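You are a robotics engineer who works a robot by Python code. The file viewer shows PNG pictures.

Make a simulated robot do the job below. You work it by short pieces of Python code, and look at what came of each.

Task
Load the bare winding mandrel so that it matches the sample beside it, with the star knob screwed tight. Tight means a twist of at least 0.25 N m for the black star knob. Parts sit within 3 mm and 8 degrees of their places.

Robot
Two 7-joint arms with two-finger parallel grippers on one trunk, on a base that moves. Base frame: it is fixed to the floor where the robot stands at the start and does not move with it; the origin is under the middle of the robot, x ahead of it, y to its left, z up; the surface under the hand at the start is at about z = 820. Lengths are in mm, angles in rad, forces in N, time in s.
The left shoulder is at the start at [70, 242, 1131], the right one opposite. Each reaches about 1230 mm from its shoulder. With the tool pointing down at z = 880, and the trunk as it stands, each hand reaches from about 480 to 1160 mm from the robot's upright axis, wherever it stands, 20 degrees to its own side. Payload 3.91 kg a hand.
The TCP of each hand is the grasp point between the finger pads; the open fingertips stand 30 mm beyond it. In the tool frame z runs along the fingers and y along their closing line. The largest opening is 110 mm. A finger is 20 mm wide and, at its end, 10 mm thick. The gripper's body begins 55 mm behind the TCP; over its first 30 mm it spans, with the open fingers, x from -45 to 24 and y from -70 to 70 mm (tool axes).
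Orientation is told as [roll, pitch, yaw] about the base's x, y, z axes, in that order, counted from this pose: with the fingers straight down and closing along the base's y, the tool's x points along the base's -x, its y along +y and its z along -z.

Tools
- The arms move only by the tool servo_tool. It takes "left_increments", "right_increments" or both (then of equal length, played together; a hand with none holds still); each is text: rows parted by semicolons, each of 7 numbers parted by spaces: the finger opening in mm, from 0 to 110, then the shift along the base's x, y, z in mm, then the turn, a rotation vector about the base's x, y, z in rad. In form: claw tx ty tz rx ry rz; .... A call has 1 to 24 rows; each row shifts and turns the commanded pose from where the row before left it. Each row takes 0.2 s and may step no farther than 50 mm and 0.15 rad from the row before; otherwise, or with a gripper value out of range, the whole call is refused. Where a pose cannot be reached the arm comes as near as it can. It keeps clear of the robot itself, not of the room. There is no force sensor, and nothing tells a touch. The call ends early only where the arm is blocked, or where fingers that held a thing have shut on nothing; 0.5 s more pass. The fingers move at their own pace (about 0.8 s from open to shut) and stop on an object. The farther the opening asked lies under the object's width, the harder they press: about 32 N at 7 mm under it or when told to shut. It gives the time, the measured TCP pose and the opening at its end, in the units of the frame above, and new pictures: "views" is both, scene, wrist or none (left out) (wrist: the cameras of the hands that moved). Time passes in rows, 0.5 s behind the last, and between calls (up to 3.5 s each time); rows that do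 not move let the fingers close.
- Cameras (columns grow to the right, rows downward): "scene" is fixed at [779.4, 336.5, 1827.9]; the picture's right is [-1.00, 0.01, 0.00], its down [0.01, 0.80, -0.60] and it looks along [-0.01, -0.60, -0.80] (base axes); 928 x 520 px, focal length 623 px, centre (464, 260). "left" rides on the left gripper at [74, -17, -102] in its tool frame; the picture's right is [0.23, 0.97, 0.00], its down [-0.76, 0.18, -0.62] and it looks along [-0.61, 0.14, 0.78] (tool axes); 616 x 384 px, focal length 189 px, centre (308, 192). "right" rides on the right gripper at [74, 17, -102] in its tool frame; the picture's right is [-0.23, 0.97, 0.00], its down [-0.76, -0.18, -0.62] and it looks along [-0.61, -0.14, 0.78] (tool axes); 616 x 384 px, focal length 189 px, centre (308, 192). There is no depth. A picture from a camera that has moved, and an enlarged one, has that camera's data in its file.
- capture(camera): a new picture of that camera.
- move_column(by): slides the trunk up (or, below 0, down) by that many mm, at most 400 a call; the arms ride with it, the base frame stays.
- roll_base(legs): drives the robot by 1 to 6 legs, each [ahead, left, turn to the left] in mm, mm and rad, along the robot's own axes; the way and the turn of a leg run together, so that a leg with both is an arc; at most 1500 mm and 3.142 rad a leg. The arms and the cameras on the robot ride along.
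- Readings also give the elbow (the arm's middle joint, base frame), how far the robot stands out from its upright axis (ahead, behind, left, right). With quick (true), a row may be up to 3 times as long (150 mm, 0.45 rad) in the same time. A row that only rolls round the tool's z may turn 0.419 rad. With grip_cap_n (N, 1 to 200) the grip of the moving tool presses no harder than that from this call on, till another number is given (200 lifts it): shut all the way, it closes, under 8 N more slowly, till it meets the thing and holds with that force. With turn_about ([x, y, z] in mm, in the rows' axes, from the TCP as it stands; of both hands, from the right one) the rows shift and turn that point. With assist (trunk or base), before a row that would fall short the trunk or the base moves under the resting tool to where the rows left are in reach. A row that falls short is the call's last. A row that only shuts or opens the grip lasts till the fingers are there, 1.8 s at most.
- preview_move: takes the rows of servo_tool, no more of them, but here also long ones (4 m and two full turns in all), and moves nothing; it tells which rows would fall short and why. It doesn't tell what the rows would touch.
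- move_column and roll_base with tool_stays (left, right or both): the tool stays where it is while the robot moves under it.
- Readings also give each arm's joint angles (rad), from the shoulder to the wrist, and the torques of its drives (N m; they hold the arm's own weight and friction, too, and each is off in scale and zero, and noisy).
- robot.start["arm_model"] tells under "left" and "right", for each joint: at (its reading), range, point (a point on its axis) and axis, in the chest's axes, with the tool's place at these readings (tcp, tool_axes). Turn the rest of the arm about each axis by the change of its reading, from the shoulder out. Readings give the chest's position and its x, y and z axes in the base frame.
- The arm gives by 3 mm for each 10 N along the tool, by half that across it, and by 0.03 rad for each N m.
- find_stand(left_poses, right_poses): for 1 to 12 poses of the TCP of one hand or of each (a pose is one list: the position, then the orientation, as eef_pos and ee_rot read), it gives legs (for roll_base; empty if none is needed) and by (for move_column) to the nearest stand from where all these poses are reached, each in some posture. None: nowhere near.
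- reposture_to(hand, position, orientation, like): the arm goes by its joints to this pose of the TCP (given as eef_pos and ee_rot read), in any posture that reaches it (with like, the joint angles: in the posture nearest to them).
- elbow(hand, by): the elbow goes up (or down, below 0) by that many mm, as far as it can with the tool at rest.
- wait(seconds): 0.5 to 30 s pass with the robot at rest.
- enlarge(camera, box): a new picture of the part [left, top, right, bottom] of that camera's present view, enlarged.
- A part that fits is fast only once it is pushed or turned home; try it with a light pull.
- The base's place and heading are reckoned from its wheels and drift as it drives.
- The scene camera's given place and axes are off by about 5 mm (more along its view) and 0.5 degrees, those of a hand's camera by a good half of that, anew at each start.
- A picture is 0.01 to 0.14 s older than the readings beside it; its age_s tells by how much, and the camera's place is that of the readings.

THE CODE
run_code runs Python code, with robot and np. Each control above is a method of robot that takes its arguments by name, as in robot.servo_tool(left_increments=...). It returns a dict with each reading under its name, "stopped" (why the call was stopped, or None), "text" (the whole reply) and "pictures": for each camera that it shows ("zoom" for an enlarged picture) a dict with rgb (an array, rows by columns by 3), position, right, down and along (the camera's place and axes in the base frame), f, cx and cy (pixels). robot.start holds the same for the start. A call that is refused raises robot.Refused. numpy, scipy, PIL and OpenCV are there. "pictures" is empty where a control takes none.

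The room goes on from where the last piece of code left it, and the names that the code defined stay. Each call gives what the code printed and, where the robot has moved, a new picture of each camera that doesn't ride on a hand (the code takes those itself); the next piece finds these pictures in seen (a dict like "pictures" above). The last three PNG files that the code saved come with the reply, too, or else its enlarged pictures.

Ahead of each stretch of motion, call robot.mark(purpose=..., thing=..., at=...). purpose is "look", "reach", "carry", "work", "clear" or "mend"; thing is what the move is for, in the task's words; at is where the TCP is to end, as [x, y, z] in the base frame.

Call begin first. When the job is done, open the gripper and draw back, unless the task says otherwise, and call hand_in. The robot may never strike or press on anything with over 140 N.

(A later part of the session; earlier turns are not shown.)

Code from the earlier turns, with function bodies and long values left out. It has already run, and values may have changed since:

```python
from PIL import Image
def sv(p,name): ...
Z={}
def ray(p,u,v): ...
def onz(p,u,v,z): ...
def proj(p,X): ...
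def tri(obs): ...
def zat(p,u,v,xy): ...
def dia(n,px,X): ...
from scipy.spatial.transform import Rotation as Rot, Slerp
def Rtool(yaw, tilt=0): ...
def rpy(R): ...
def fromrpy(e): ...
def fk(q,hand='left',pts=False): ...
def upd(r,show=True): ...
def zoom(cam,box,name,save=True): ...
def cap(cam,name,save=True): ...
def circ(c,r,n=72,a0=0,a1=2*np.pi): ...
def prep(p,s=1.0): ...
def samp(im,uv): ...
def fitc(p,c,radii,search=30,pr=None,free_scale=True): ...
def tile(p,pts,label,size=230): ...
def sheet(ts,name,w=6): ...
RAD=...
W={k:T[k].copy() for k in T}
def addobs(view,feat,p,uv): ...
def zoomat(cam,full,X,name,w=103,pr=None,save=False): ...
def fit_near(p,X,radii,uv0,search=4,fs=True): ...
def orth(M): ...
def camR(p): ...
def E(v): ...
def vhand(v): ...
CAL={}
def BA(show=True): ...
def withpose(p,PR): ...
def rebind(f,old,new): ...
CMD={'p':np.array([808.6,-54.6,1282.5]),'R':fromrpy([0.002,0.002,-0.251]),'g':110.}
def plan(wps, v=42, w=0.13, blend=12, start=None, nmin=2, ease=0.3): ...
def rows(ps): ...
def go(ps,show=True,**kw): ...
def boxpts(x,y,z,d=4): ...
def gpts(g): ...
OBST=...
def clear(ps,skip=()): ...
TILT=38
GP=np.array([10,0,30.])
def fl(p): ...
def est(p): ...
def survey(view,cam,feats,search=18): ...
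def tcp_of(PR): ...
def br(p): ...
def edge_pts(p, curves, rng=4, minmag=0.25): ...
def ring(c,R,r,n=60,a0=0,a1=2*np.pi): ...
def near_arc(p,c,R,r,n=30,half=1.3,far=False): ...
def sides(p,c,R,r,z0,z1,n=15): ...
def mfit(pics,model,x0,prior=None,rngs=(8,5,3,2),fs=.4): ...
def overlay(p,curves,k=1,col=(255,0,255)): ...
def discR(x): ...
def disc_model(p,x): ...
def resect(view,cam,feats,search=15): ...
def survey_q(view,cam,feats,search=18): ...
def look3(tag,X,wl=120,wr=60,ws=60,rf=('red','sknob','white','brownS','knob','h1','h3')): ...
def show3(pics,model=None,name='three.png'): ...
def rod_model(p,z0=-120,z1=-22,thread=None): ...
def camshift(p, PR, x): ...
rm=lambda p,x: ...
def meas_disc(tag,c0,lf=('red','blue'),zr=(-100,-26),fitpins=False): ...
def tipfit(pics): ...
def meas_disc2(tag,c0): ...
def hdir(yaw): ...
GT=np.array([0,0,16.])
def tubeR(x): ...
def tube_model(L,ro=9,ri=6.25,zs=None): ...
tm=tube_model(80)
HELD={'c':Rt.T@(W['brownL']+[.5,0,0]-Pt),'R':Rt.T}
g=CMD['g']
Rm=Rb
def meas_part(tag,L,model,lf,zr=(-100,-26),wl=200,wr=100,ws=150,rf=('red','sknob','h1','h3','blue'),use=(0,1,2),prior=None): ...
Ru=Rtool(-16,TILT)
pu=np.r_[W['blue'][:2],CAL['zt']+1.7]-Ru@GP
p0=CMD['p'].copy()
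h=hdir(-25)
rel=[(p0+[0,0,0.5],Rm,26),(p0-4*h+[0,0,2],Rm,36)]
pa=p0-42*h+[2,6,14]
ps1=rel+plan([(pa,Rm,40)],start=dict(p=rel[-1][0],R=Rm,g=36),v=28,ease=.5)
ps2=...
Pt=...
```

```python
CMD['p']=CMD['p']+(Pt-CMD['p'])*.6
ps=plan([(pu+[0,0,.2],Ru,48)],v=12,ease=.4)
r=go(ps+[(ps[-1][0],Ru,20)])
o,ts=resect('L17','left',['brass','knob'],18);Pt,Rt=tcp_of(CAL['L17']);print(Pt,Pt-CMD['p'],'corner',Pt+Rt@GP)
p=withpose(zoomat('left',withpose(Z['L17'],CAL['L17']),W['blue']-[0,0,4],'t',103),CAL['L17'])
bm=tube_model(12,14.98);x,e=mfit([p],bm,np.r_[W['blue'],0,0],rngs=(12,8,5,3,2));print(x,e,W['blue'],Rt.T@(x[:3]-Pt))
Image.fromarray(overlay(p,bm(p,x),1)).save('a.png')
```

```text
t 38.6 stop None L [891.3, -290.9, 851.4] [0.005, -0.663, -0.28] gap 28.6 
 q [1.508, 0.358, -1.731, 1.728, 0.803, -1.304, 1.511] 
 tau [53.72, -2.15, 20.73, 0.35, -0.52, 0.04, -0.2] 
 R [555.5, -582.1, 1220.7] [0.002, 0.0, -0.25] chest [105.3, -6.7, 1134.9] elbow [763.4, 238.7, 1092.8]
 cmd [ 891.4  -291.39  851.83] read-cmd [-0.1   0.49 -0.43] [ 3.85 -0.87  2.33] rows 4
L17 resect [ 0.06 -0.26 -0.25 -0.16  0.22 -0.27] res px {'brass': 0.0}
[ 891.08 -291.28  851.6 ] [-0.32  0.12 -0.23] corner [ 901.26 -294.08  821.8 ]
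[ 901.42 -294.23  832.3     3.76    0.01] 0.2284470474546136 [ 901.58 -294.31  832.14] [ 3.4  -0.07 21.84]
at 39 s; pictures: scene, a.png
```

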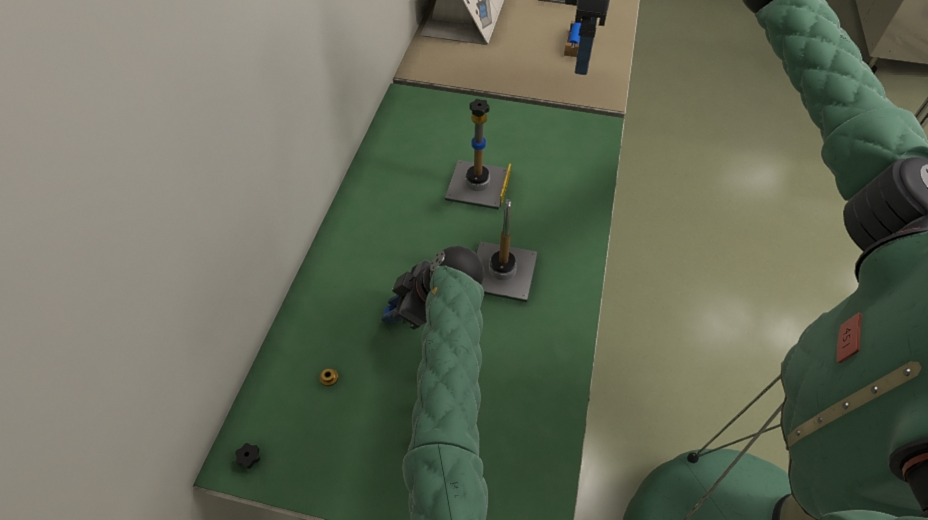

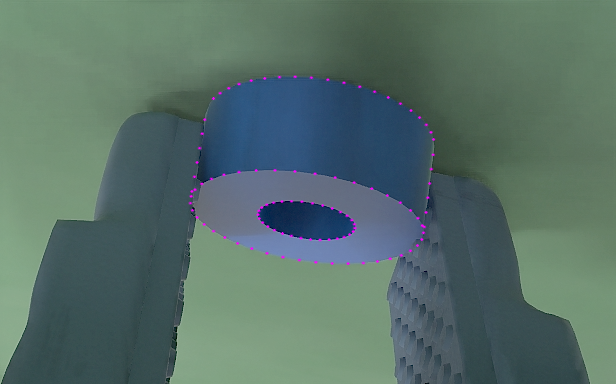

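```python
HELD={'c':Rt.T@(x[:3]-Pt),'R':Ru.T};g=CMD['g']
Rm=Rtool(-25,TILT);pm=W['tip']+[0,0,12+8]-Rm@HELD['c'];p0=CMD['p'].copy()
ps=plan([(p0+[0,0,60],None,None),(pm+[115,70,14],Rm,None),(pm+[8,5,20],Rm,None),(pm+[0,0,4],Rm,None)],v=40,blend=13,ease=.25)+[(pm,Rm,g)]
c=clear(ps,['blue']);print(len(ps),c,[np.round(q+Q@HELD['c']-W['tip']-[0,0,12]).tolist() for q,Q,g in ps[-7:]])
if c['tip']>12:
    robot.mark(purpose='carry',thing='blue ring onto the mandrel',at=fl(np.r_[W['tip'][:2],952.3]-Rm@HELD['c']))
    r=go(ps)
    xb,bot,xr,pics=meas_part('18',12,bm,('red','brass','knob','white','grey'),wl=110,wr=60,ws=90,rf=('red','sknob','h1','h3'))
```

```text
15 {'table': 11.1, 'tip': 10.6, 'peg': 45.3} [[102.0, 62.0, 22.0], [71.0, 43.0, 24.0], [39.0, 24.0, 26.0], [16.0, 10.0, 26.0], [5.0, 3.0, 18.0], [0.0, 0.0, 12.0], [0.0, 0.0, 8.0]]
at 39 s; pictures: none, as the robot has not moved
```

```python
c=clear([(a,b,29) for a,b,_ in ps],['blue']);print(c)
if c['tip']>12:
    robot.mark(purpose='carry',thing='blue ring onto the mandrel',at=fl(np.r_[W['tip'][:2],952.3]-Rm@HELD['c']))
    r=go(ps)
    xb,bot,xr,pics=meas_part('18',12,bm,('red','brass','knob','white','grey'),wl=110,wr=60,ws=90,rf=('red','sknob','h1','h3'))
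```

```text
{'table': 11.1, 'tip': 12.9, 'peg': 45.3}
t 42.1 stop None L [680.0, -385.6, 1069.6] [0.003, -0.663, -0.441] gap 28.6 
 q [1.763, 0.162, -1.564, 1.939, 1.089, -1.557, 1.602] 
 tau [46.09, 0.97, 19.88, -3.64, -0.41, -0.16, -0.17] 
 R [555.5, -582.1, 1220.9] [0.002, 0.0, -0.25] chest [105.6, -7.9, 1131.0] elbow [747.3, 135.7, 1237.4]
 cmd [ 678.62 -385.06 1070.93] read-cmd [ 1.38 -0.54 -1.33] [ 2.24 -0.8  -2.82] rows 15
R18 resect [-0.7   0.39 -0.21  0.36  0.11  0.47] res px {'red': 0.3, 'sknob': 0.03, 'h1': 0.35, 'h3': 0.16}
L18 resect [-1.09 -0.34 -0.73  0.29 -1.13  1.35] res px {'red': 0.06, 'brass': 0.02, 'knob': 0.1, 'white': 0.1, 'grey': 0.11}
tcp [ 678.83 -386.21 1070.04] [ 0.21 -1.15 -0.9 ]
pred [ 688.59 -390.78 1050.74    3.36   -1.89]
fit [ 688.78 -390.83 1050.67    2.22   -2.78] 0.3502639994179739 in hand [ 3.29 -0.03 22.01]
rod [ 688.37 -389.63    5.98] 0.19999591196164096
bottom offset [ 0.44 -1.17] bottom z 1038.66635280838 top offset [ 0.41 -1.19]
at 42 s; pictures: scene, three.png
```

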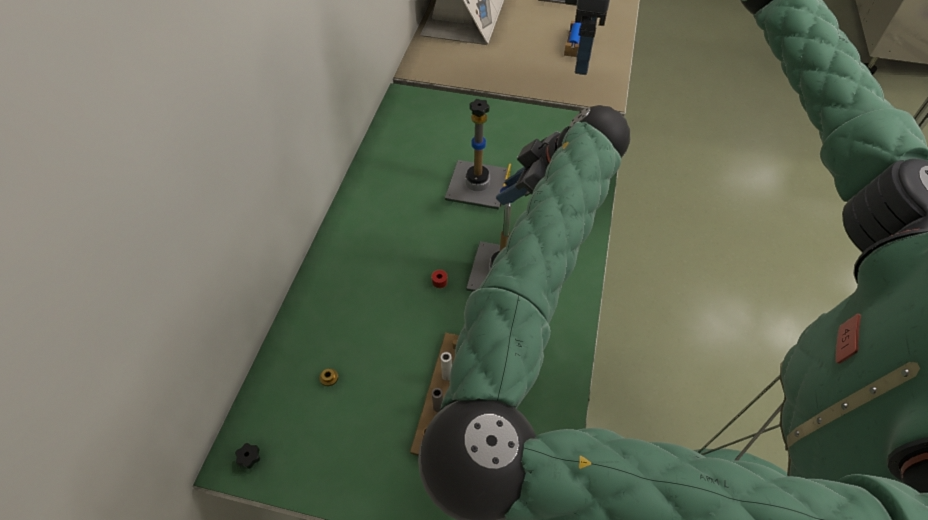

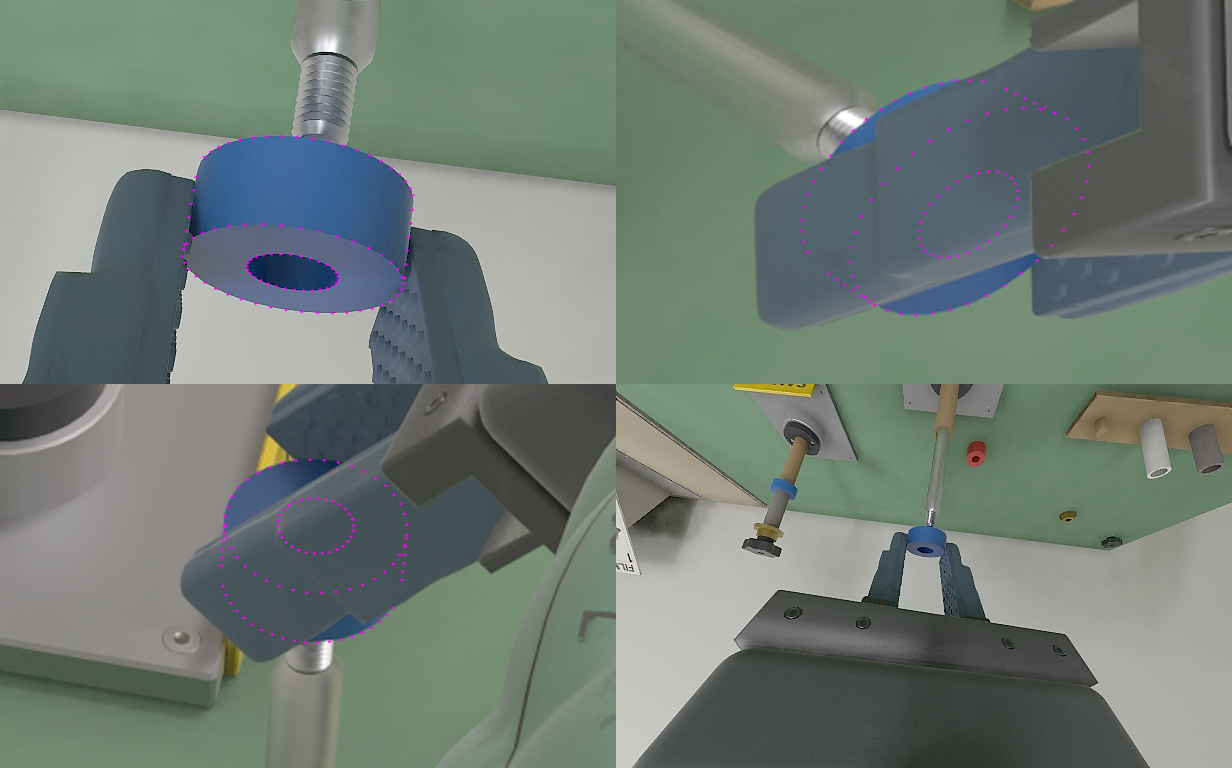

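```python
p0=CMD['p']+[0.1,1.0,0]
r=go([(p0+[0,0,-d],Rm,g) for d in[2,8,15,20,24,29,37,49,62,75,86,93,97,99.2]])
xb,bot,xr,pics=meas_part('19',12,bm,('brass','knob','white','grey'),zr=None,wl=110,wr=60,ws=90,rf=('red','sknob','h1','h3'),use=(0,))
```

```text
t 45.2 stop None L [677.6, -383.7, 971.1] [0.001, -0.664, -0.438] gap 28.3 
 q [1.669, 0.157, -1.667, 1.96, 0.953, -1.506, 1.669] 
 tau [47.06, -0.36, 18.66, -1.44, 0.27, -0.41, -0.19] 
 R [555.4, -582.1, 1220.8] [0.002, 0.0, -0.25] chest [105.2, -7.2, 1129.2] elbow [756.9, 131.8, 1180.5]
 cmd [ 678.72 -384.06  971.73] read-cmd [-1.12  0.36 -0.63] [ 0.39 -1.04 -1.05] rows 14
R19 resect [-0.95  0.69 -0.1  -0.06 -0.43  0.09] res px {'red': 0.1, 'sknob': 0.06, 'h1': 0.37, 'h3': 0.32}
L19 resect [-0.72 -1.34  0.87 -0.08 -1.25  1.  ] res px {'brass': 0.97, 'knob': 0.42, 'white': 0.4, 'grey': 0.27}
tcp [ 676.91 -385.69  972.24] [-1.82 -1.62  0.5 ]
pred [ 686.68 -390.29  952.96    0.94   -2.82]
fit [ 686.81 -390.36  952.97    0.42   -0.74] 0.2050967812902763 in hand [ 3.28 -0.08 21.92]
bottom offset [-1.53 -0.68] bottom z 940.9662846895446 top offset [-1.54 -0.69]
at 45 s; pictures: scene, three.png
```

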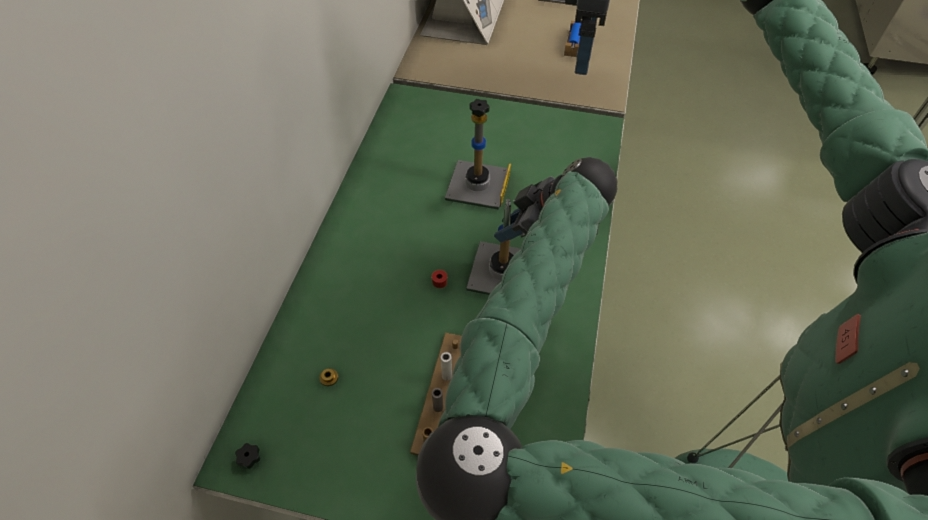

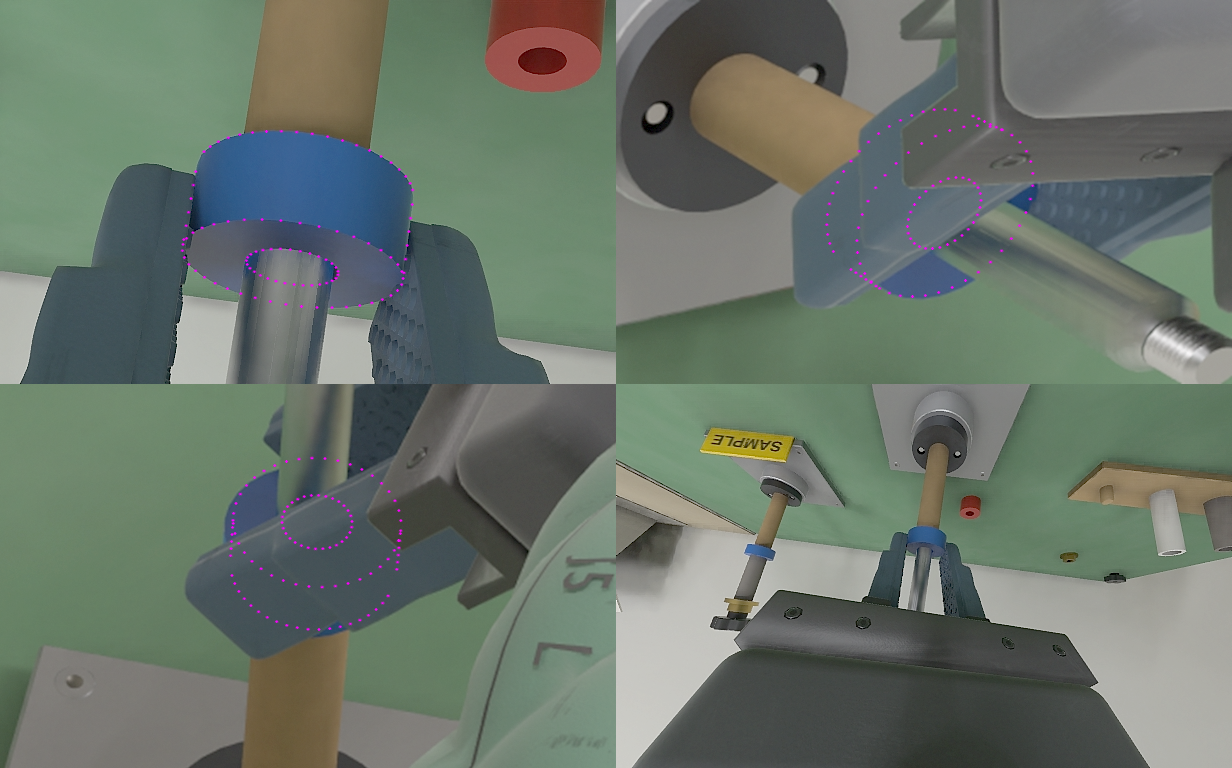

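```python
OBST['blue']=(np.r_[W['tip'][:2],952.3],15)
Rg=Rtool(-18,TILT);pg=W['grey']-[0,0,21]-Rg@GT
p0=CMD['p'].copy();h=hdir(-25)
rel=[(p0+[0,0,0.3],Rm,38),(p0-3*h+[0,0,2],Rm,46)]
pa=p0-42*h+[2,6,14]
ps1=rel+plan([(pa,Rm,46)],start=dict(p=rel[-1][0],R=Rm,g=46),v=28,ease=.5)
ps2=plan([([655,-290,985],None,44),(pg-80*hdir(-18)+[0,-15,50],Rg,40),(pg-28*hdir(-18)+[0,0,18],Rg,38)],start=dict(p=pa,R=Rm,g=46),v=38,blend=14)
print(len(ps1),clear(ps1),len(ps2),clear(ps2),clear([(pg,Rg,38)]))
if min(clear(ps2).values())>10:
    robot.mark(purpose='clear',thing='blue ring',at=fl(pa));go(ps1,False)
    robot.mark(purpose='reach',thing='grey tube',at=fl(pg));r=go(ps2)
    o,ts=resect('L20','left',['grey','white','brownS','red','brass','knob'],18)
    Pt,Rt=tcp_of(CAL['L20']);print(Pt,Pt-CMD['p'],Rot.from_matrix(Rt@Rg.T).as_rotvec()*1000);sheet(ts,'sheet1.png',6);sv(Z['L20'],'a.png')
```

```text
5 {'blue': 3.0, 'brownL': 9.2, 'tip': 12.5} 12 {'table': 46.8, 'blue': 22.3, 'brownL': 35.3, 'white': 24.9, 'grey': 12.7, 'brownS': 26.4, 'tip': 25.3} {'table': 28.8, 'white': 14.8, 'grey': 9.2, 'brownS': 19.7}
 cmd [ 642.66 -360.31  985.73] read-cmd [-0.96  0.11 -1.83] [ 1.81 -1.7   0.18] rows 5
t 49.8 stop None L [778.9, -90.5, 895.5] [0.0, -0.663, -0.316] gap 37.2 
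 q [1.602, 0.74, -1.787, 2.248, 0.782, -1.361, 1.58] 
 tau [42.92, -2.26, 18.34, 0.94, -0.49, -0.1, -0.13] 
 R [555.5, -581.7, 1220.8] [0.002, 0.0, -0.25] chest [104.9, -5.3, 1130.4] elbow [718.8, 438.2, 1136.6]
 cmd [778.52 -90.33 896.74] read-cmd [ 0.38 -0.17 -1.24] [ 0.07  0.21 -1.84] rows 12
L20 resect [ 0.94  0.6  -0.27 -1.58 -1.13 -1.07] res px {'grey': 0.16, 'white': 0.13, 'brownS': 0.21, 'red': 0.07, 'brass': 0.36}
[779.7  -90.55 896.07] [ 1.18 -0.22 -0.67] [-1.54 -0.62 -3.91]
at 50 s; pictures: scene, sheet1.png, a.png
```

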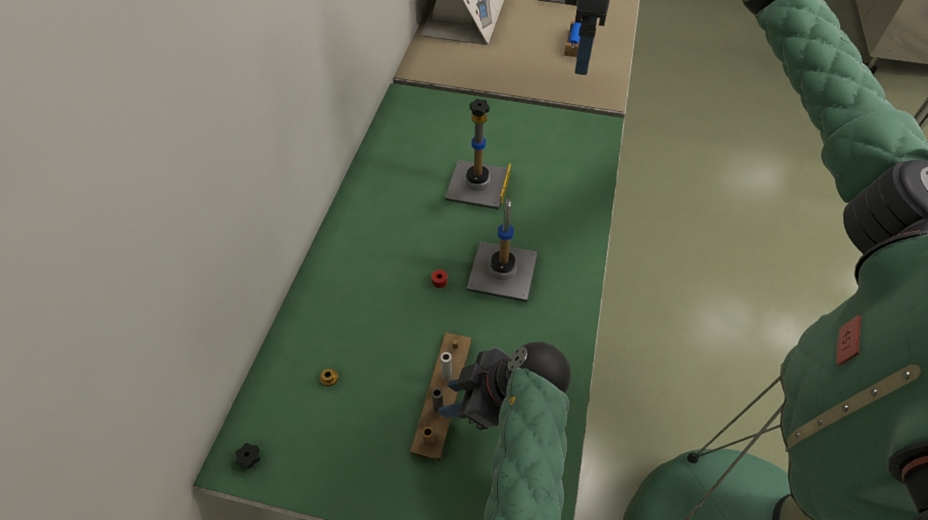

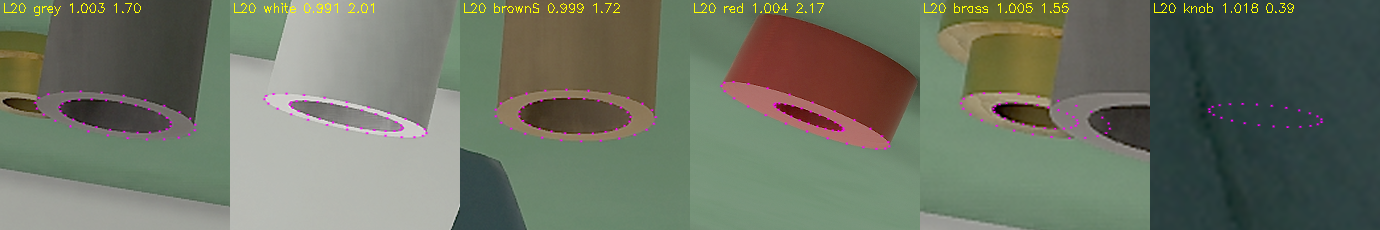

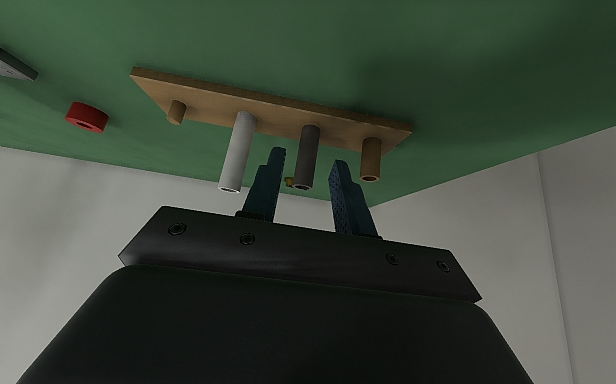

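```python
S=withpose(Z['S0'],CAL['S'])
for nm,xy in[('work',W['tip'][:2]),('sample',W['sknob'][:2])]:
    p=withpose(zoomat('scene',S,np.r_[xy,950],'t',100),CAL['S']);x,e=mfit([p],bm,np.r_[xy,952.3,0,0],prior=[.05,.005,3,.1,.1]);print(nm,x,e)
CMD['p']=CMD['p']+(Pt-CMD['p'])*.6
ps=plan([(pg,Rg,35)],v=16,ease=.4)
r=go(ps+[(pg,Rg,6)])
o,ts=resect('L21','left',['red','brownS'],18);Pt,Rt=tcp_of(CAL['L21']);print(Pt,Pt-CMD['p'])
p=withpose(zoomat('left',withpose(Z['L21'],CAL['L21']),W['grey']-[0,0,28],'t',160),CAL['L21'])
gm=tube_model(57);x,e=mfit([p],gm,np.r_[W['grey'],0,0]);print(x,e,Rt.T@(x[:3]-Pt),W['grey'])
Image.fromarray(overlay(p,gm(p,x),1)).save('a.png')
```

```text
work [ 688.6  -389.67  951.73    0.      0.01] 0.1920149080482505
sample [ 730.08 -627.73  952.24    0.     -0.  ] 0.18094890790059298
t 51.5 stop None L [804.3, -99.2, 877.0] [0.003, -0.661, -0.318] gap 16.5 
 q [1.593, 0.719, -1.806, 2.183, 0.771, -1.321, 1.56] 
 tau [44.43, -3.0, 18.38, 0.83, -0.49, -0.03, -0.17] 
 R [555.5, -582.0, 1220.7] [0.002, 0.0, -0.25] chest [104.8, -4.0, 1130.6] elbow [720.8, 428.8, 1132.4]
 cmd [805.14 -98.99 878.74] read-cmd [-0.84 -0.21 -1.74] [ 2.94  1.38 -2.  ] rows 5
L21 resect [-0.42 -0.01  0.49 -1.82 -0.11 -0.1 ] res px {'red': 0.01, 'brownS': 0.01}
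[804.   -99.73 878.11] [-1.15 -0.75 -0.64]
[ 815.33 -102.33  887.04  -14.78   14.57] 0.5380586454997368 [-14.62   1.09   0.07] [ 814.51 -102.03  887.14]
at 52 s; pictures: scene, a.png
```

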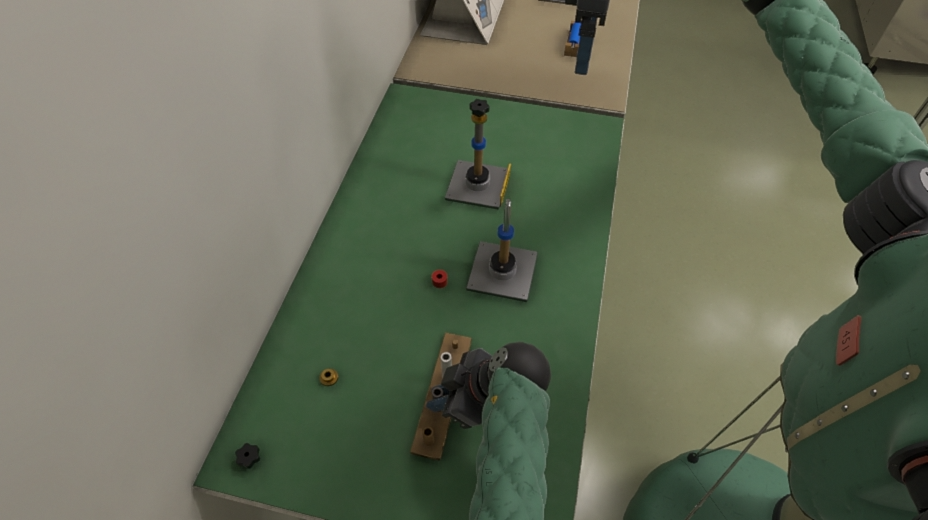

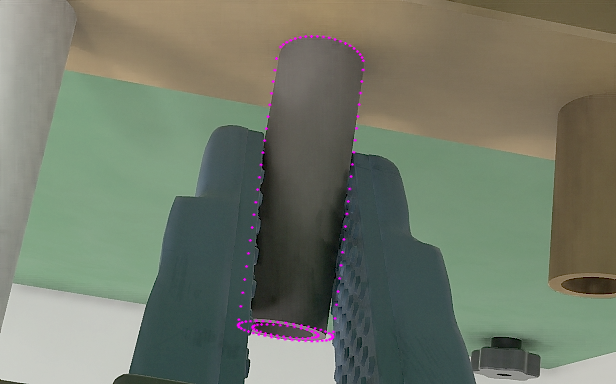

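```python
c=Rt.T@(W['grey']-Pt);c[1]=0;HELD={'c':c,'R':Rg.T};g=CMD['g'];print(c)
pm=W['tip']+[0,0,57+8]-Rm@HELD['c'];p0=CMD['p'].copy()
lift=[(p0+[0,0,d],Rg,g) for d in[5,14,27]]
ps=lift+plan([(p0+[0,0,92],None,None),(pm+[40,92,14],Rm,None),(pm+[4,9,18],Rm,None),(pm+[0,0,4],Rm,None)],start=dict(p=lift[-1][0],R=Rg,g=g),v=38,blend=13,ease=.34)+[(pm,Rm,g)]
print(len(ps),clear([(a,b,17) for a,b,_ in ps],['grey']),[np.round(q+Q@HELD['c']-[0,0,57]).tolist() for q,Q,_ in ps])
robot.mark(purpose='carry',thing='grey tube onto the mandrel',at=fl(np.r_[W['tip'][:2],1009.2]-Rm@HELD['c']))
r=go(ps)
xb,bot,xr,pics=meas_part('22',57,gm,('red','brass','knob','white','sknob'),wl=170,wr=90,ws=130,rf=('red','sknob','h1','h3'))
```

```text
[-13.99   0.    -0.55]
18 {'table': 33.8, 'white': 25.1, 'brownS': 30.7, 'tip': 26.8} [[815.0, -102.0, 836.0], [815.0, -102.0, 845.0], [815.0, -102.0, 858.0], [815.0, -102.0, 870.0], [815.0, -102.0, 894.0], [812.0, -109.0, 925.0], [801.0, -134.0, 944.0], [789.0, -162.0, 963.0], [777.0, -189.0, 981.0], [764.0, -217.0, 999.0], [752.0, -244.0, 1018.0], [740.0, -272.0, 1036.0], [727.0, -300.0, 1052.0], [714.0, -331.0, 1055.0], [700.0, -363.0, 1056.0], [692.0, -382.0, 1051.0], [688.0, -390.0, 1044.0], [688.0, -390.0, 1040.0]]
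t 55.6 stop None L [678.0, -384.6, 1086.1] [0.001, -0.665, -0.433] gap 16.4 
 q [1.824, 0.166, -1.588, 1.939, 1.138, -1.522, 1.62] 
 tau [48.17, 0.75, 20.19, -5.11, -0.38, -0.1, -0.15] 
 R [555.4, -582.0, 1220.7] [0.002, 0.0, -0.25] chest [105.2, -7.8, 1131.3] elbow [742.6, 139.0, 1267.1]
 cmd [ 678.67 -385.16 1087.59] read-cmd [-0.67  0.56 -1.49] [-0.03 -1.94  3.95] rows 18
R22 resect [-1.01  0.66 -0.03 -0.14 -0.42  0.09] res px {'red': 0.09, 'sknob': 0.06, 'h1': 0.4, 'h3': 0.34}
L22 resect [-0.34 -0.1  -0.4  -0.82  0.55 -1.8 ] res px {'red': 0.04, 'brass': 0.1, 'knob': 0.04, 'white': 0.01, 'sknob': 0.01}
tcp [ 677.26 -384.93 1086.43] [-1.4   0.22 -1.16]
pred [ 686.94 -389.44 1095.49   -0.94   -1.4 ]
fit [ 687.04 -389.55 1095.51    5.49   -1.65] 0.5809261309271488 in hand [-14.11  -0.06  -0.48]
rod [ 688.36 -389.66    5.98] 0.22112259231581466
bottom offset [-1.22  0.43] bottom z 1038.5151686329368 top offset [-1.32  0.11]
at 56 s; pictures: scene, three.png
```

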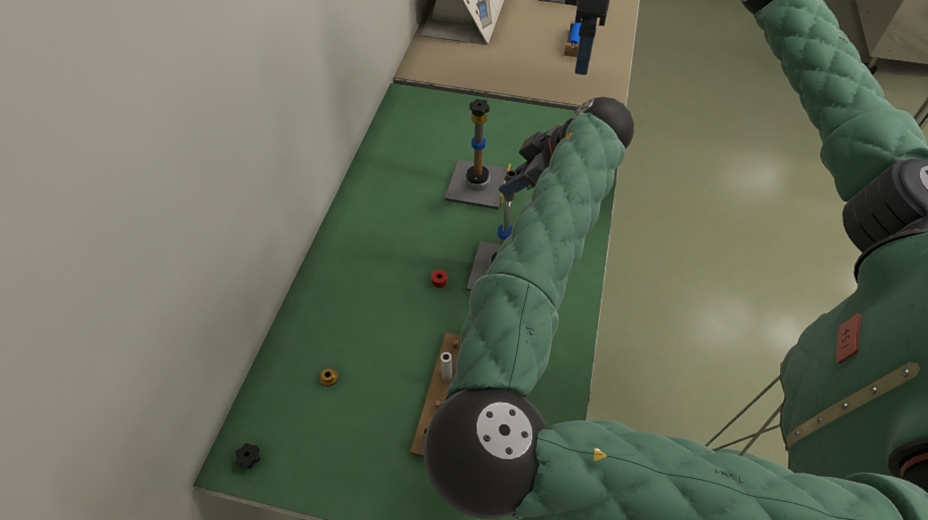

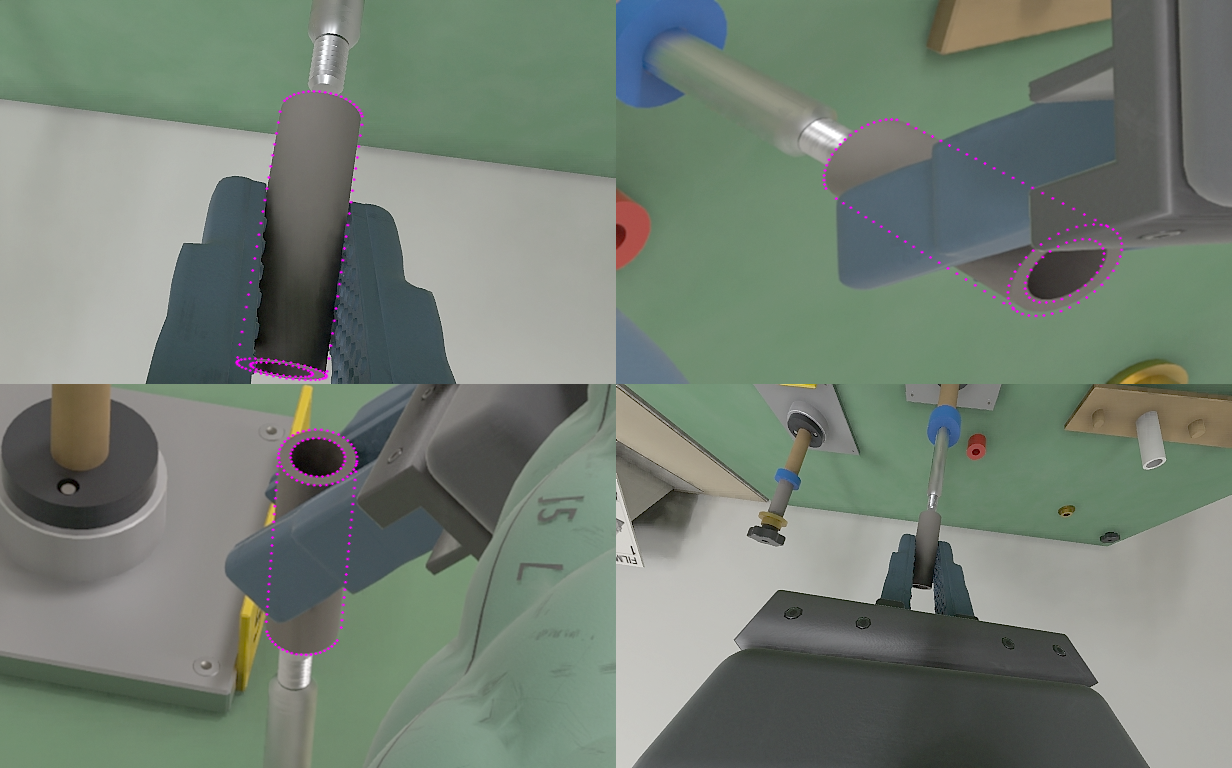

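```python
p0=CMD['p']+[1.35,-0.3,0]
r=go([(p0+[0,0,-d],Rm,g) for d in[2,8,15,20,24,29,37,49,62,74,81,85,87.3]])
xb,bot,xr,pics=meas_part('23',57,gm,('red','brass','knob','white'),zr=None,wl=170,wr=90,ws=130,rf=('red','sknob','h1','h3'))
```

```text
t 58.4 stop None L [677.9, -384.9, 1000.3] [0.002, -0.665, -0.433] gap 16.4 
 q [1.742, 0.155, -1.679, 1.957, 1.019, -1.48, 1.682] 
 tau [47.09, -0.23, 19.83, -2.35, -0.13, 0.2, -0.21] 
 R [555.4, -582.0, 1220.8] [0.002, 0.0, -0.25] chest [105.2, -7.8, 1131.7] elbow [751.2, 131.7, 1218.1]
 cmd [ 680.02 -385.46 1000.29] read-cmd [-2.12  0.56  0.01] [ 0.68 -2.27  4.57] rows 13
R23 resect [-0.86  0.42 -0.09  0.26 -0.53  0.4 ] res px {'red': 0.06, 'sknob': 0.05, 'h1': 0.35, 'h3': 0.24}
L23 resect [ 0.15  0.46 -0.57 -0.96 -0.06 -1.28] res px {'red': 0.04, 'brass': 0.07, 'knob': 0.01, 'white': 0.02}
tcp [ 678.45 -385.43 1000.04] [-1.56  0.02 -0.25]
pred [ 688.13 -389.93 1009.11   -0.74   -2.37]
fit [ 688.   -389.98 1009.21   -3.79  -10.9 ] 0.48772297375401463 in hand [-13.99  -0.1   -0.68]
bottom offset [ 0.27 -0.52] bottom z 952.2136820089161 top offset [-0.35 -0.31]
at 58 s; pictures: scene, three.png
```

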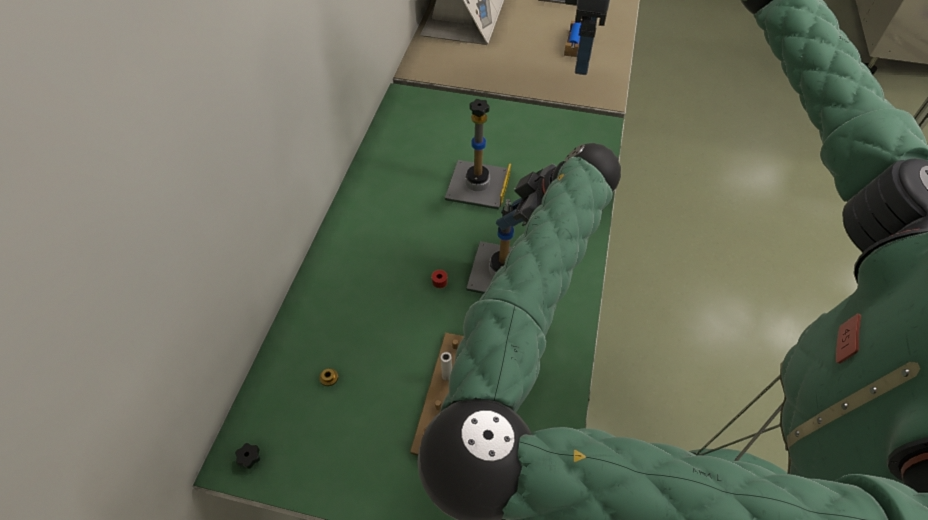

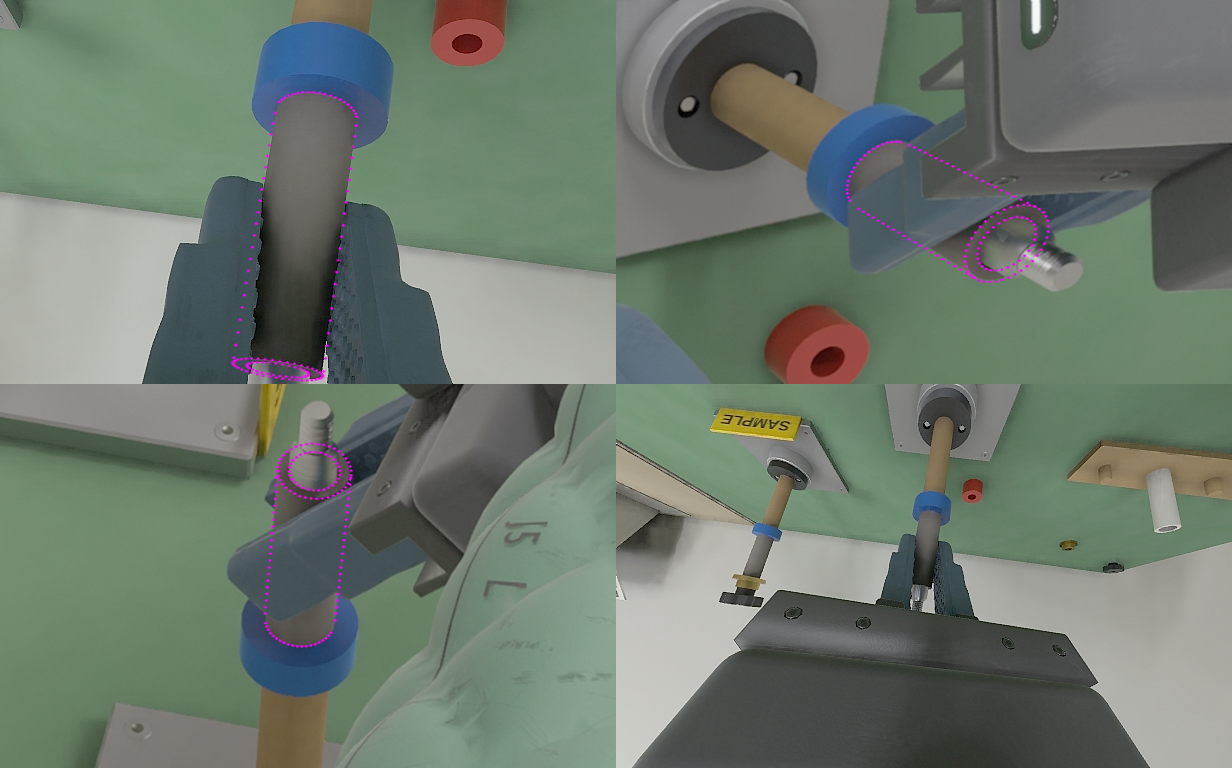

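```python
OBST['grey']=(np.r_[W['tip'][:2],1009.2],9);OBST['peg2']=(np.r_[W['grey'][:2],850],6)
CMD['p']=CMD['p']+[-0.7,0,-0.5]
Rc=Rtool(-25,0);pc=np.r_[W['brass'][:2],CAL['zt']+4+1.6+30]
p0=CMD['p'].copy();h=hdir(-25)
rel=[(p0+[0,0,0.5],Rm,26),(p0+[0,0,6],Rm,36)]
pa=p0+[0,0,74]
ps1=rel+plan([(pa,Rtool(-25,32),42)],start=dict(p=rel[-1][0],R=Rm,g=36),v=30,ease=.5)
ps2=plan([(pa+[60,45,22],Rtool(-25,24),None),(pc+[-25,-18,85],Rc,46),(pc+[0,0,24],Rc,46)],start=dict(p=pa,R=ps1[-1][1],g=42),v=40,blend=14)
print(len(ps1),clear(ps1),len(ps2),clear(ps2),clear([(pc,Rc,46)]))
if min(clear(ps2).values())>10:
    robot.mark(purpose='clear',thing='grey tube',at=fl(pa));go(ps1,False)
    robot.mark(purpose='reach',thing='brass collar',at=fl(pc));r=go(ps2)
    o,ts=resect('L24','left',['brass','knob'],24)
    Pt,Rt=tcp_of(CAL['L24']);print(Pt,Pt-CMD['p'],Rot.from_matrix(Rt@Rc.T).as_rotvec()*1000);sheet(ts,'sheet1.png',2);sv(Z['L24'],'a.png')
```

```text
6 {'blue': 18.2, 'brownL': 30.5, 'grey': 4.0, 'tip': 6.5} 15 {'table': 29.6, 'brass': 17.4, 'grey': 37.0, 'tip': 16.2} {'table': 5.6, 'brass': 6.0}
 cmd [ 679.32 -385.46 1073.79] read-cmd [ 0.08 -0.44  2.61] [-0.48  2.99 -1.73] rows 6
t 63.9 stop None L [1009.3, -165.0, 878.7] [0.0, -0.002, -0.433] gap 44.4 
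 q [1.543, 0.435, -1.628, 1.337, 1.555, -1.487, 0.721] 
 tau [58.81, -1.22, 19.61, -0.46, 0.16, 0.03, -0.15] 
 R [555.8, -582.1, 1220.7] [0.002, 0.0, -0.25] chest [105.7, -6.8, 1130.8] elbow [762.7, 278.4, 1112.1]
 cmd [1008.33 -165.32  879.73] read-cmd [ 0.97  0.32 -1.03] [-0.84 -1.81  3.33] rows 15
L24 resect [-0.34 -0.14 -0.13 -0.33  0.41  0.66] res px {'brass': 0.01, 'knob': 0.01}
[1008.45 -165.92  878.96] [ 0.12 -0.59 -0.78] [-1.62 -0.75  3.57]
at 64 s; pictures: scene, sheet1.png, a.png
```

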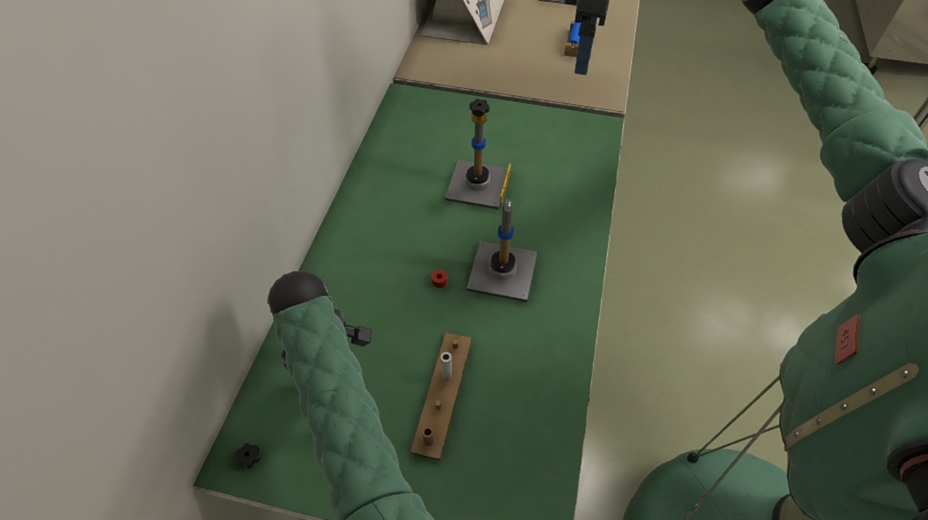

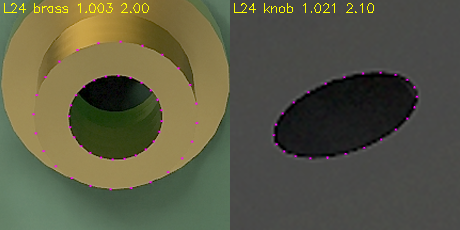

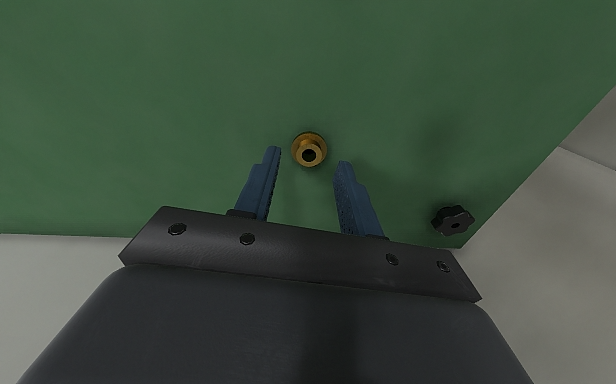

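```python
def cm(p,x,ft=4.0):
    c=x[:3];R=tubeR(x);z=R[:,2]
    return [ring(c,R,10.98,40),ring(c,R,6.25,30),near_arc(p,c-(14-ft)*z,R,15.97,36,2.0),near_arc(p,c-14*z,R,15.97,24)]
p=withpose(Z['L3brass'],CAL['L3']);x,e=mfit([p],lambda p,x:cm(p,x,x[5]),np.r_[W['brass'],0,0,4]);print('flange',x,e)
FT=x[5];pc[2]=CAL['zt']+FT+1.6+30
CMD['p']=CMD['p']+(Pt-CMD['p'])*.7
ps=plan([(pc,Rc,41)],v=13,ease=.4)
r=go(ps+[(pc,Rc,12)])
o,ts=resect('L25','left',['brass','knob'],18);Pt,Rt=tcp_of(CAL['L25']);print(Pt,Pt-CMD['p'])
p=withpose(zoomat('left',withpose(Z['L25'],CAL['L25']),W['brass']-[0,0,6],'t',103),CAL['L25'])
cmm=lambda p,x:cm(p,x,FT);x,e=mfit([p],cmm,np.r_[W['brass'],0,0]);print(x,e,W['brass'],Rt.T@(x[:3]-Pt))
Image.fromarray(overlay(p,cmm(p,x),1)).save('a.png')
```

```text
flange [1008.17 -165.2   834.18   -0.83    1.1     5.02] 0.1858869164812338
t 65.5 stop None L [1008.7, -165.1, 857.0] [0.002, 0.0, -0.433] gap 20.6 
 q [1.518, 0.431, -1.632, 1.328, 1.538, -1.471, 0.719] 
 tau [59.47, -1.07, 19.6, 0.12, 0.14, -0.06, -0.13] 
 R [555.6, -582.0, 1220.7] [0.002, 0.0, -0.25] chest [105.5, -6.7, 1130.7] elbow [761.4, 276.4, 1103.1]
 cmd [1008.33 -165.32  856.76] read-cmd [0.37 0.22 0.24] [ 1.81 -0.84  3.33] rows 4
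L25 resect [ 0.87  0.3  -0.8  -0.1   0.13 -0.72] res px {'brass': 0.01, 'knob': 0.01}
[1008.8  -165.46  856.17] [ 0.47 -0.13 -0.58]
[1008.45 -165.36  833.94    8.7    -3.96] 0.32735933057059596 [1008.33 -165.32  834.15] [ 0.35 -0.09 22.24]
at 66 s; pictures: scene, a.png
```

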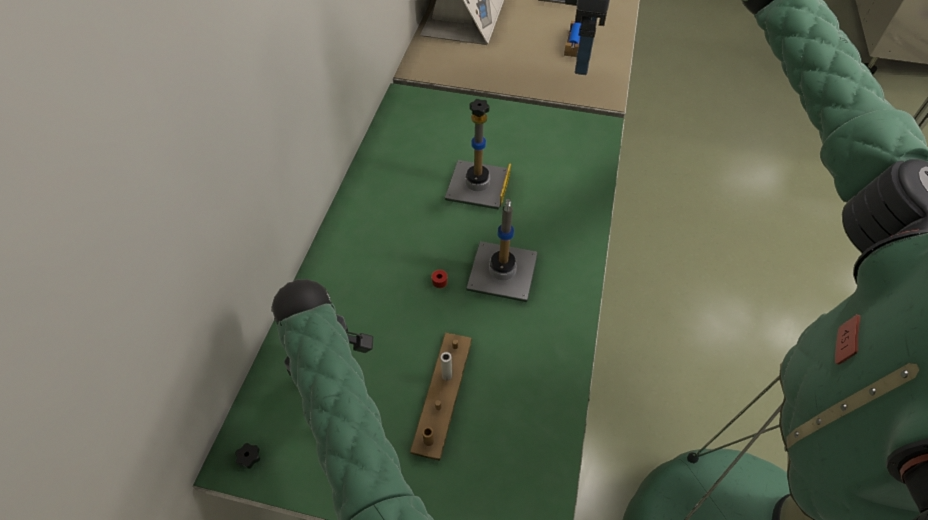

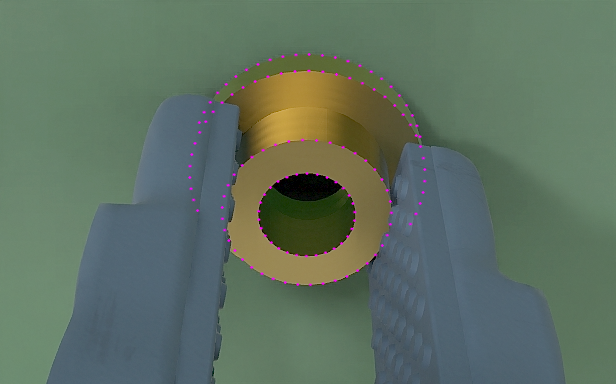

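```python
HELD={'c':Rt.T@(x[:3]-Pt),'R':Rc.T};g=CMD['g']
Rm=Rtool(-40,0);pm=W['tip']+[0,0,14+8]-Rm@HELD['c'];p0=CMD['p'].copy()
ps=plan([(p0+[0,0,55],None,None),(pm+[85,60,18],Rm,None),(pm+[8,5,20],Rm,None),(pm+[0,0,4],Rm,None)],v=42,blend=13,ease=.25)+[(pm,Rm,g)]
c=clear([(a,b,21) for a,b,_ in ps],['brass']);print(len(ps),c,[np.round(q+Q@HELD['c']-W['tip']-[0,0,14]).tolist() for q,Q,_ in ps[-7:]])
robot.mark(purpose='carry',thing='brass collar onto the mandrel',at=fl(np.r_[W['tip'][:2],1023.2]-Rm@HELD['c']))
r=go(ps)
xb,bot,xr,pics=meas_part('26',14,cmm,('red','sknob'),zr=None,wl=110,wr=60,ws=90,rf=('red','sknob','h1','h3'))
print(r['text'])
```

```text
17 {'table': 16.4, 'grey': 36.7, 'tip': 15.3} [[101.0, 71.0, 13.0], [72.0, 51.0, 26.0], [41.0, 28.0, 27.0], [17.0, 12.0, 26.0], [5.0, 3.0, 19.0], [0.0, 0.0, 12.0], [0.0, 0.0, 8.0]]
t 69.4 stop None L [687.1, -388.8, 1074.4] [0.005, -0.001, -0.7] gap 20.6 
 q [1.744, 0.12, -1.497, 1.642, 1.738, -1.649, 1.084] 
 tau [52.44, 0.51, 20.59, -3.92, 0.2, -0.13, -0.13] 
 R [555.4, -581.8, 1220.8] [0.002, 0.0, -0.25] chest [105.8, -7.7, 1130.7] elbow [748.2, 111.8, 1229.7]
 cmd [ 688.68 -389.83 1075.87] read-cmd [-1.58  1.03 -1.47] [ 3.18 -3.98 -1.87] rows 17
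R26 resect [-0.97  0.52 -0.09 -0.01 -0.28  0.02] res px {'red': 0.09, 'sknob': 0.05, 'h1': 0.33, 'h3': 0.27}
L26 resect [ 0.22  0.31  0.11  0.4  -0.38  0.24] res px {'red': 0.01}
tcp [ 687.51 -389.13 1075.08] [-1.17  0.7  -0.79]
pred [ 687.25 -388.88 1052.85    4.2    -3.12]
fit [ 686.73 -388.64 1053.82    1.23    3.36] 0.44120310890051306 in hand [ 0.9  -0.24 21.26]
bottom offset [-1.67  1.05] bottom z 1039.8211572159894 top offset [-1.62  1.03]
clock: 69.4
left_eef_pos: [687.1, -388.8, 1074.4]
left_ee_rot: [0.005, -0.001, -0.7]
left_finger_gap: 20.6
left_joint angles: [1.744, 0.12, -1.497, 1.642, 1.738, -1.649, 1.084]
left_joint torques: [52.44, 0.51, 20.59, -3.92, 0.2, -0.13, -0.13]
left_elbow: [748.2, 111.8, 1229.7]
right_eef_pos: [555.4, -581.8, 1220.8]
right_ee_rot: [0.002, 0.0, -0.25]
right_finger_gap: 109.9
right_joint angles: [1.836, 1.278, -1.278, 2.025, -1.244, 2.016, -2.309]
right_joint torques: [28.44, -8.29, 13.62, -4.05, -0.07, 0.05, -0.02]
right_elbow: [155.2, -786.0, 1190.2]
left joints allow a turn about the tool's z of: [4.014, -1.92]
trunk travel left (down, up): [-576.0, 364.0]
robot x, y, heading: [97.0, -1.2, -0.251]
stands out: [724.0, 270.0, 331.0, 844.0]
chest position: [105.8, -7.7, 1130.7]
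chest axes: [[0.9688, -0.2476, -0.0089], [0.2476, 0.9688, 0.0046], [0.0075, -0.0066, 0.9999]]
at 69 s; pictures: scene, three.png
```

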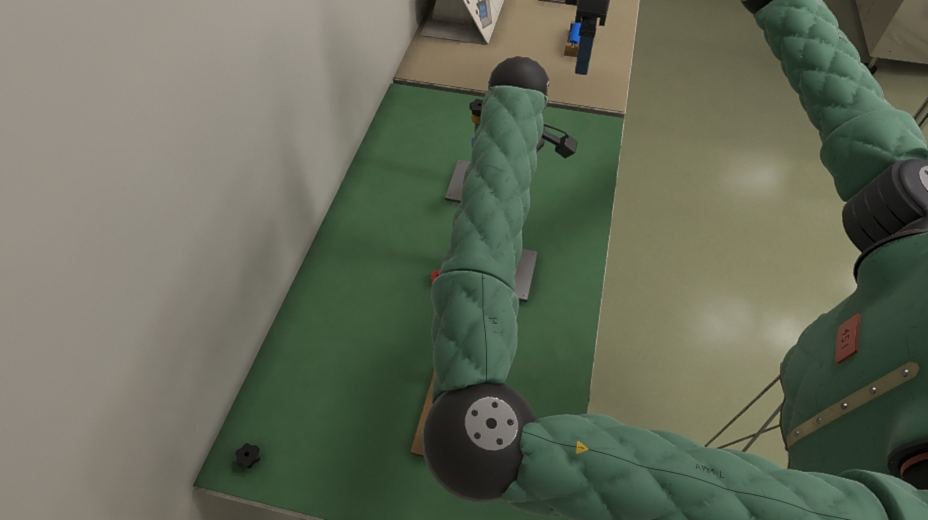

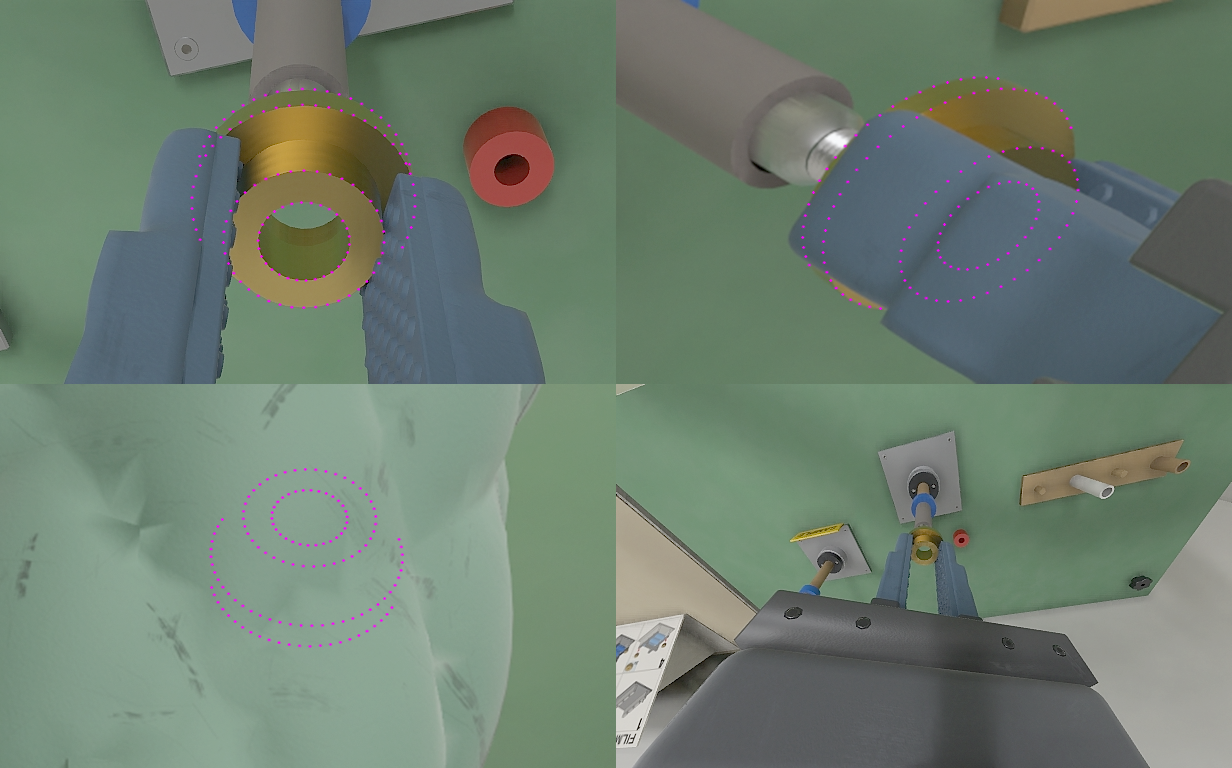

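```python
W['h4']=W['h2']+W['h3']-W['h1'];RAD['h4']=RAD['h1']
o,ts=resect('L26','left',['red','white','brownS','knob','h1','h2','h3','h4'],15);sheet(ts,'sheet1.png',4)
for k in o: addobs('L26',k,*o[k])
BA(False);print(CAL['he']['left'][0],CAL['zt'],W['tip'])
LF=('red','white','brownS','h1','h2','h3','h4')
xb,bot,xr,pics=meas_part('26',14,cmm,LF,zr=None,wl=110,wr=60,ws=90,rf=('red','sknob','h1','h3'),use=(0,1))
```

```text
L26 resect [ 0.3   0.99  0.83 -1.37  0.72  0.02] res px {'red': 0.07, 'white': 0.1, 'brownS': 0.1, 'knob': 0.04, 'h1': 0.81, 'h2': 0.56, 'h3': 0.3, 'h4': 0.7}
[  75.5   -17.68 -101.46] 820.0019349265712 [ 688.17 -389.76 1031.52]
R26 resect [-0.33  0.29 -0.13  0.91  0.8  -0.47] res px {'red': 0.1, 'sknob': 0.02, 'h1': 0.19, 'h3': 0.1}
L26 resect [-0.32 -0.54  0.01  2.4  -1.01  0.8 ] res px {'red': 0.43, 'white': 0.29, 'brownS': 2.95, 'h1': 0.6, 'h2': 0.03, 'h3': 1.36, 'h4': 0.84}
tcp [ 687.05 -389.74 1074.95] [-1.62  0.1  -0.91]
pred [ 686.81 -389.44 1052.72    6.2    -3.76]
fit [ 686.27 -389.16 1053.94    8.76  -20.03] 0.5494198388132429 in hand [ 0.94 -0.22 21.01]
bottom offset [-1.62  0.72] bottom z 1039.9423119525356 top offset [-1.9  0.6]
at 69 s; pictures: sheet1.png, three.png
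```

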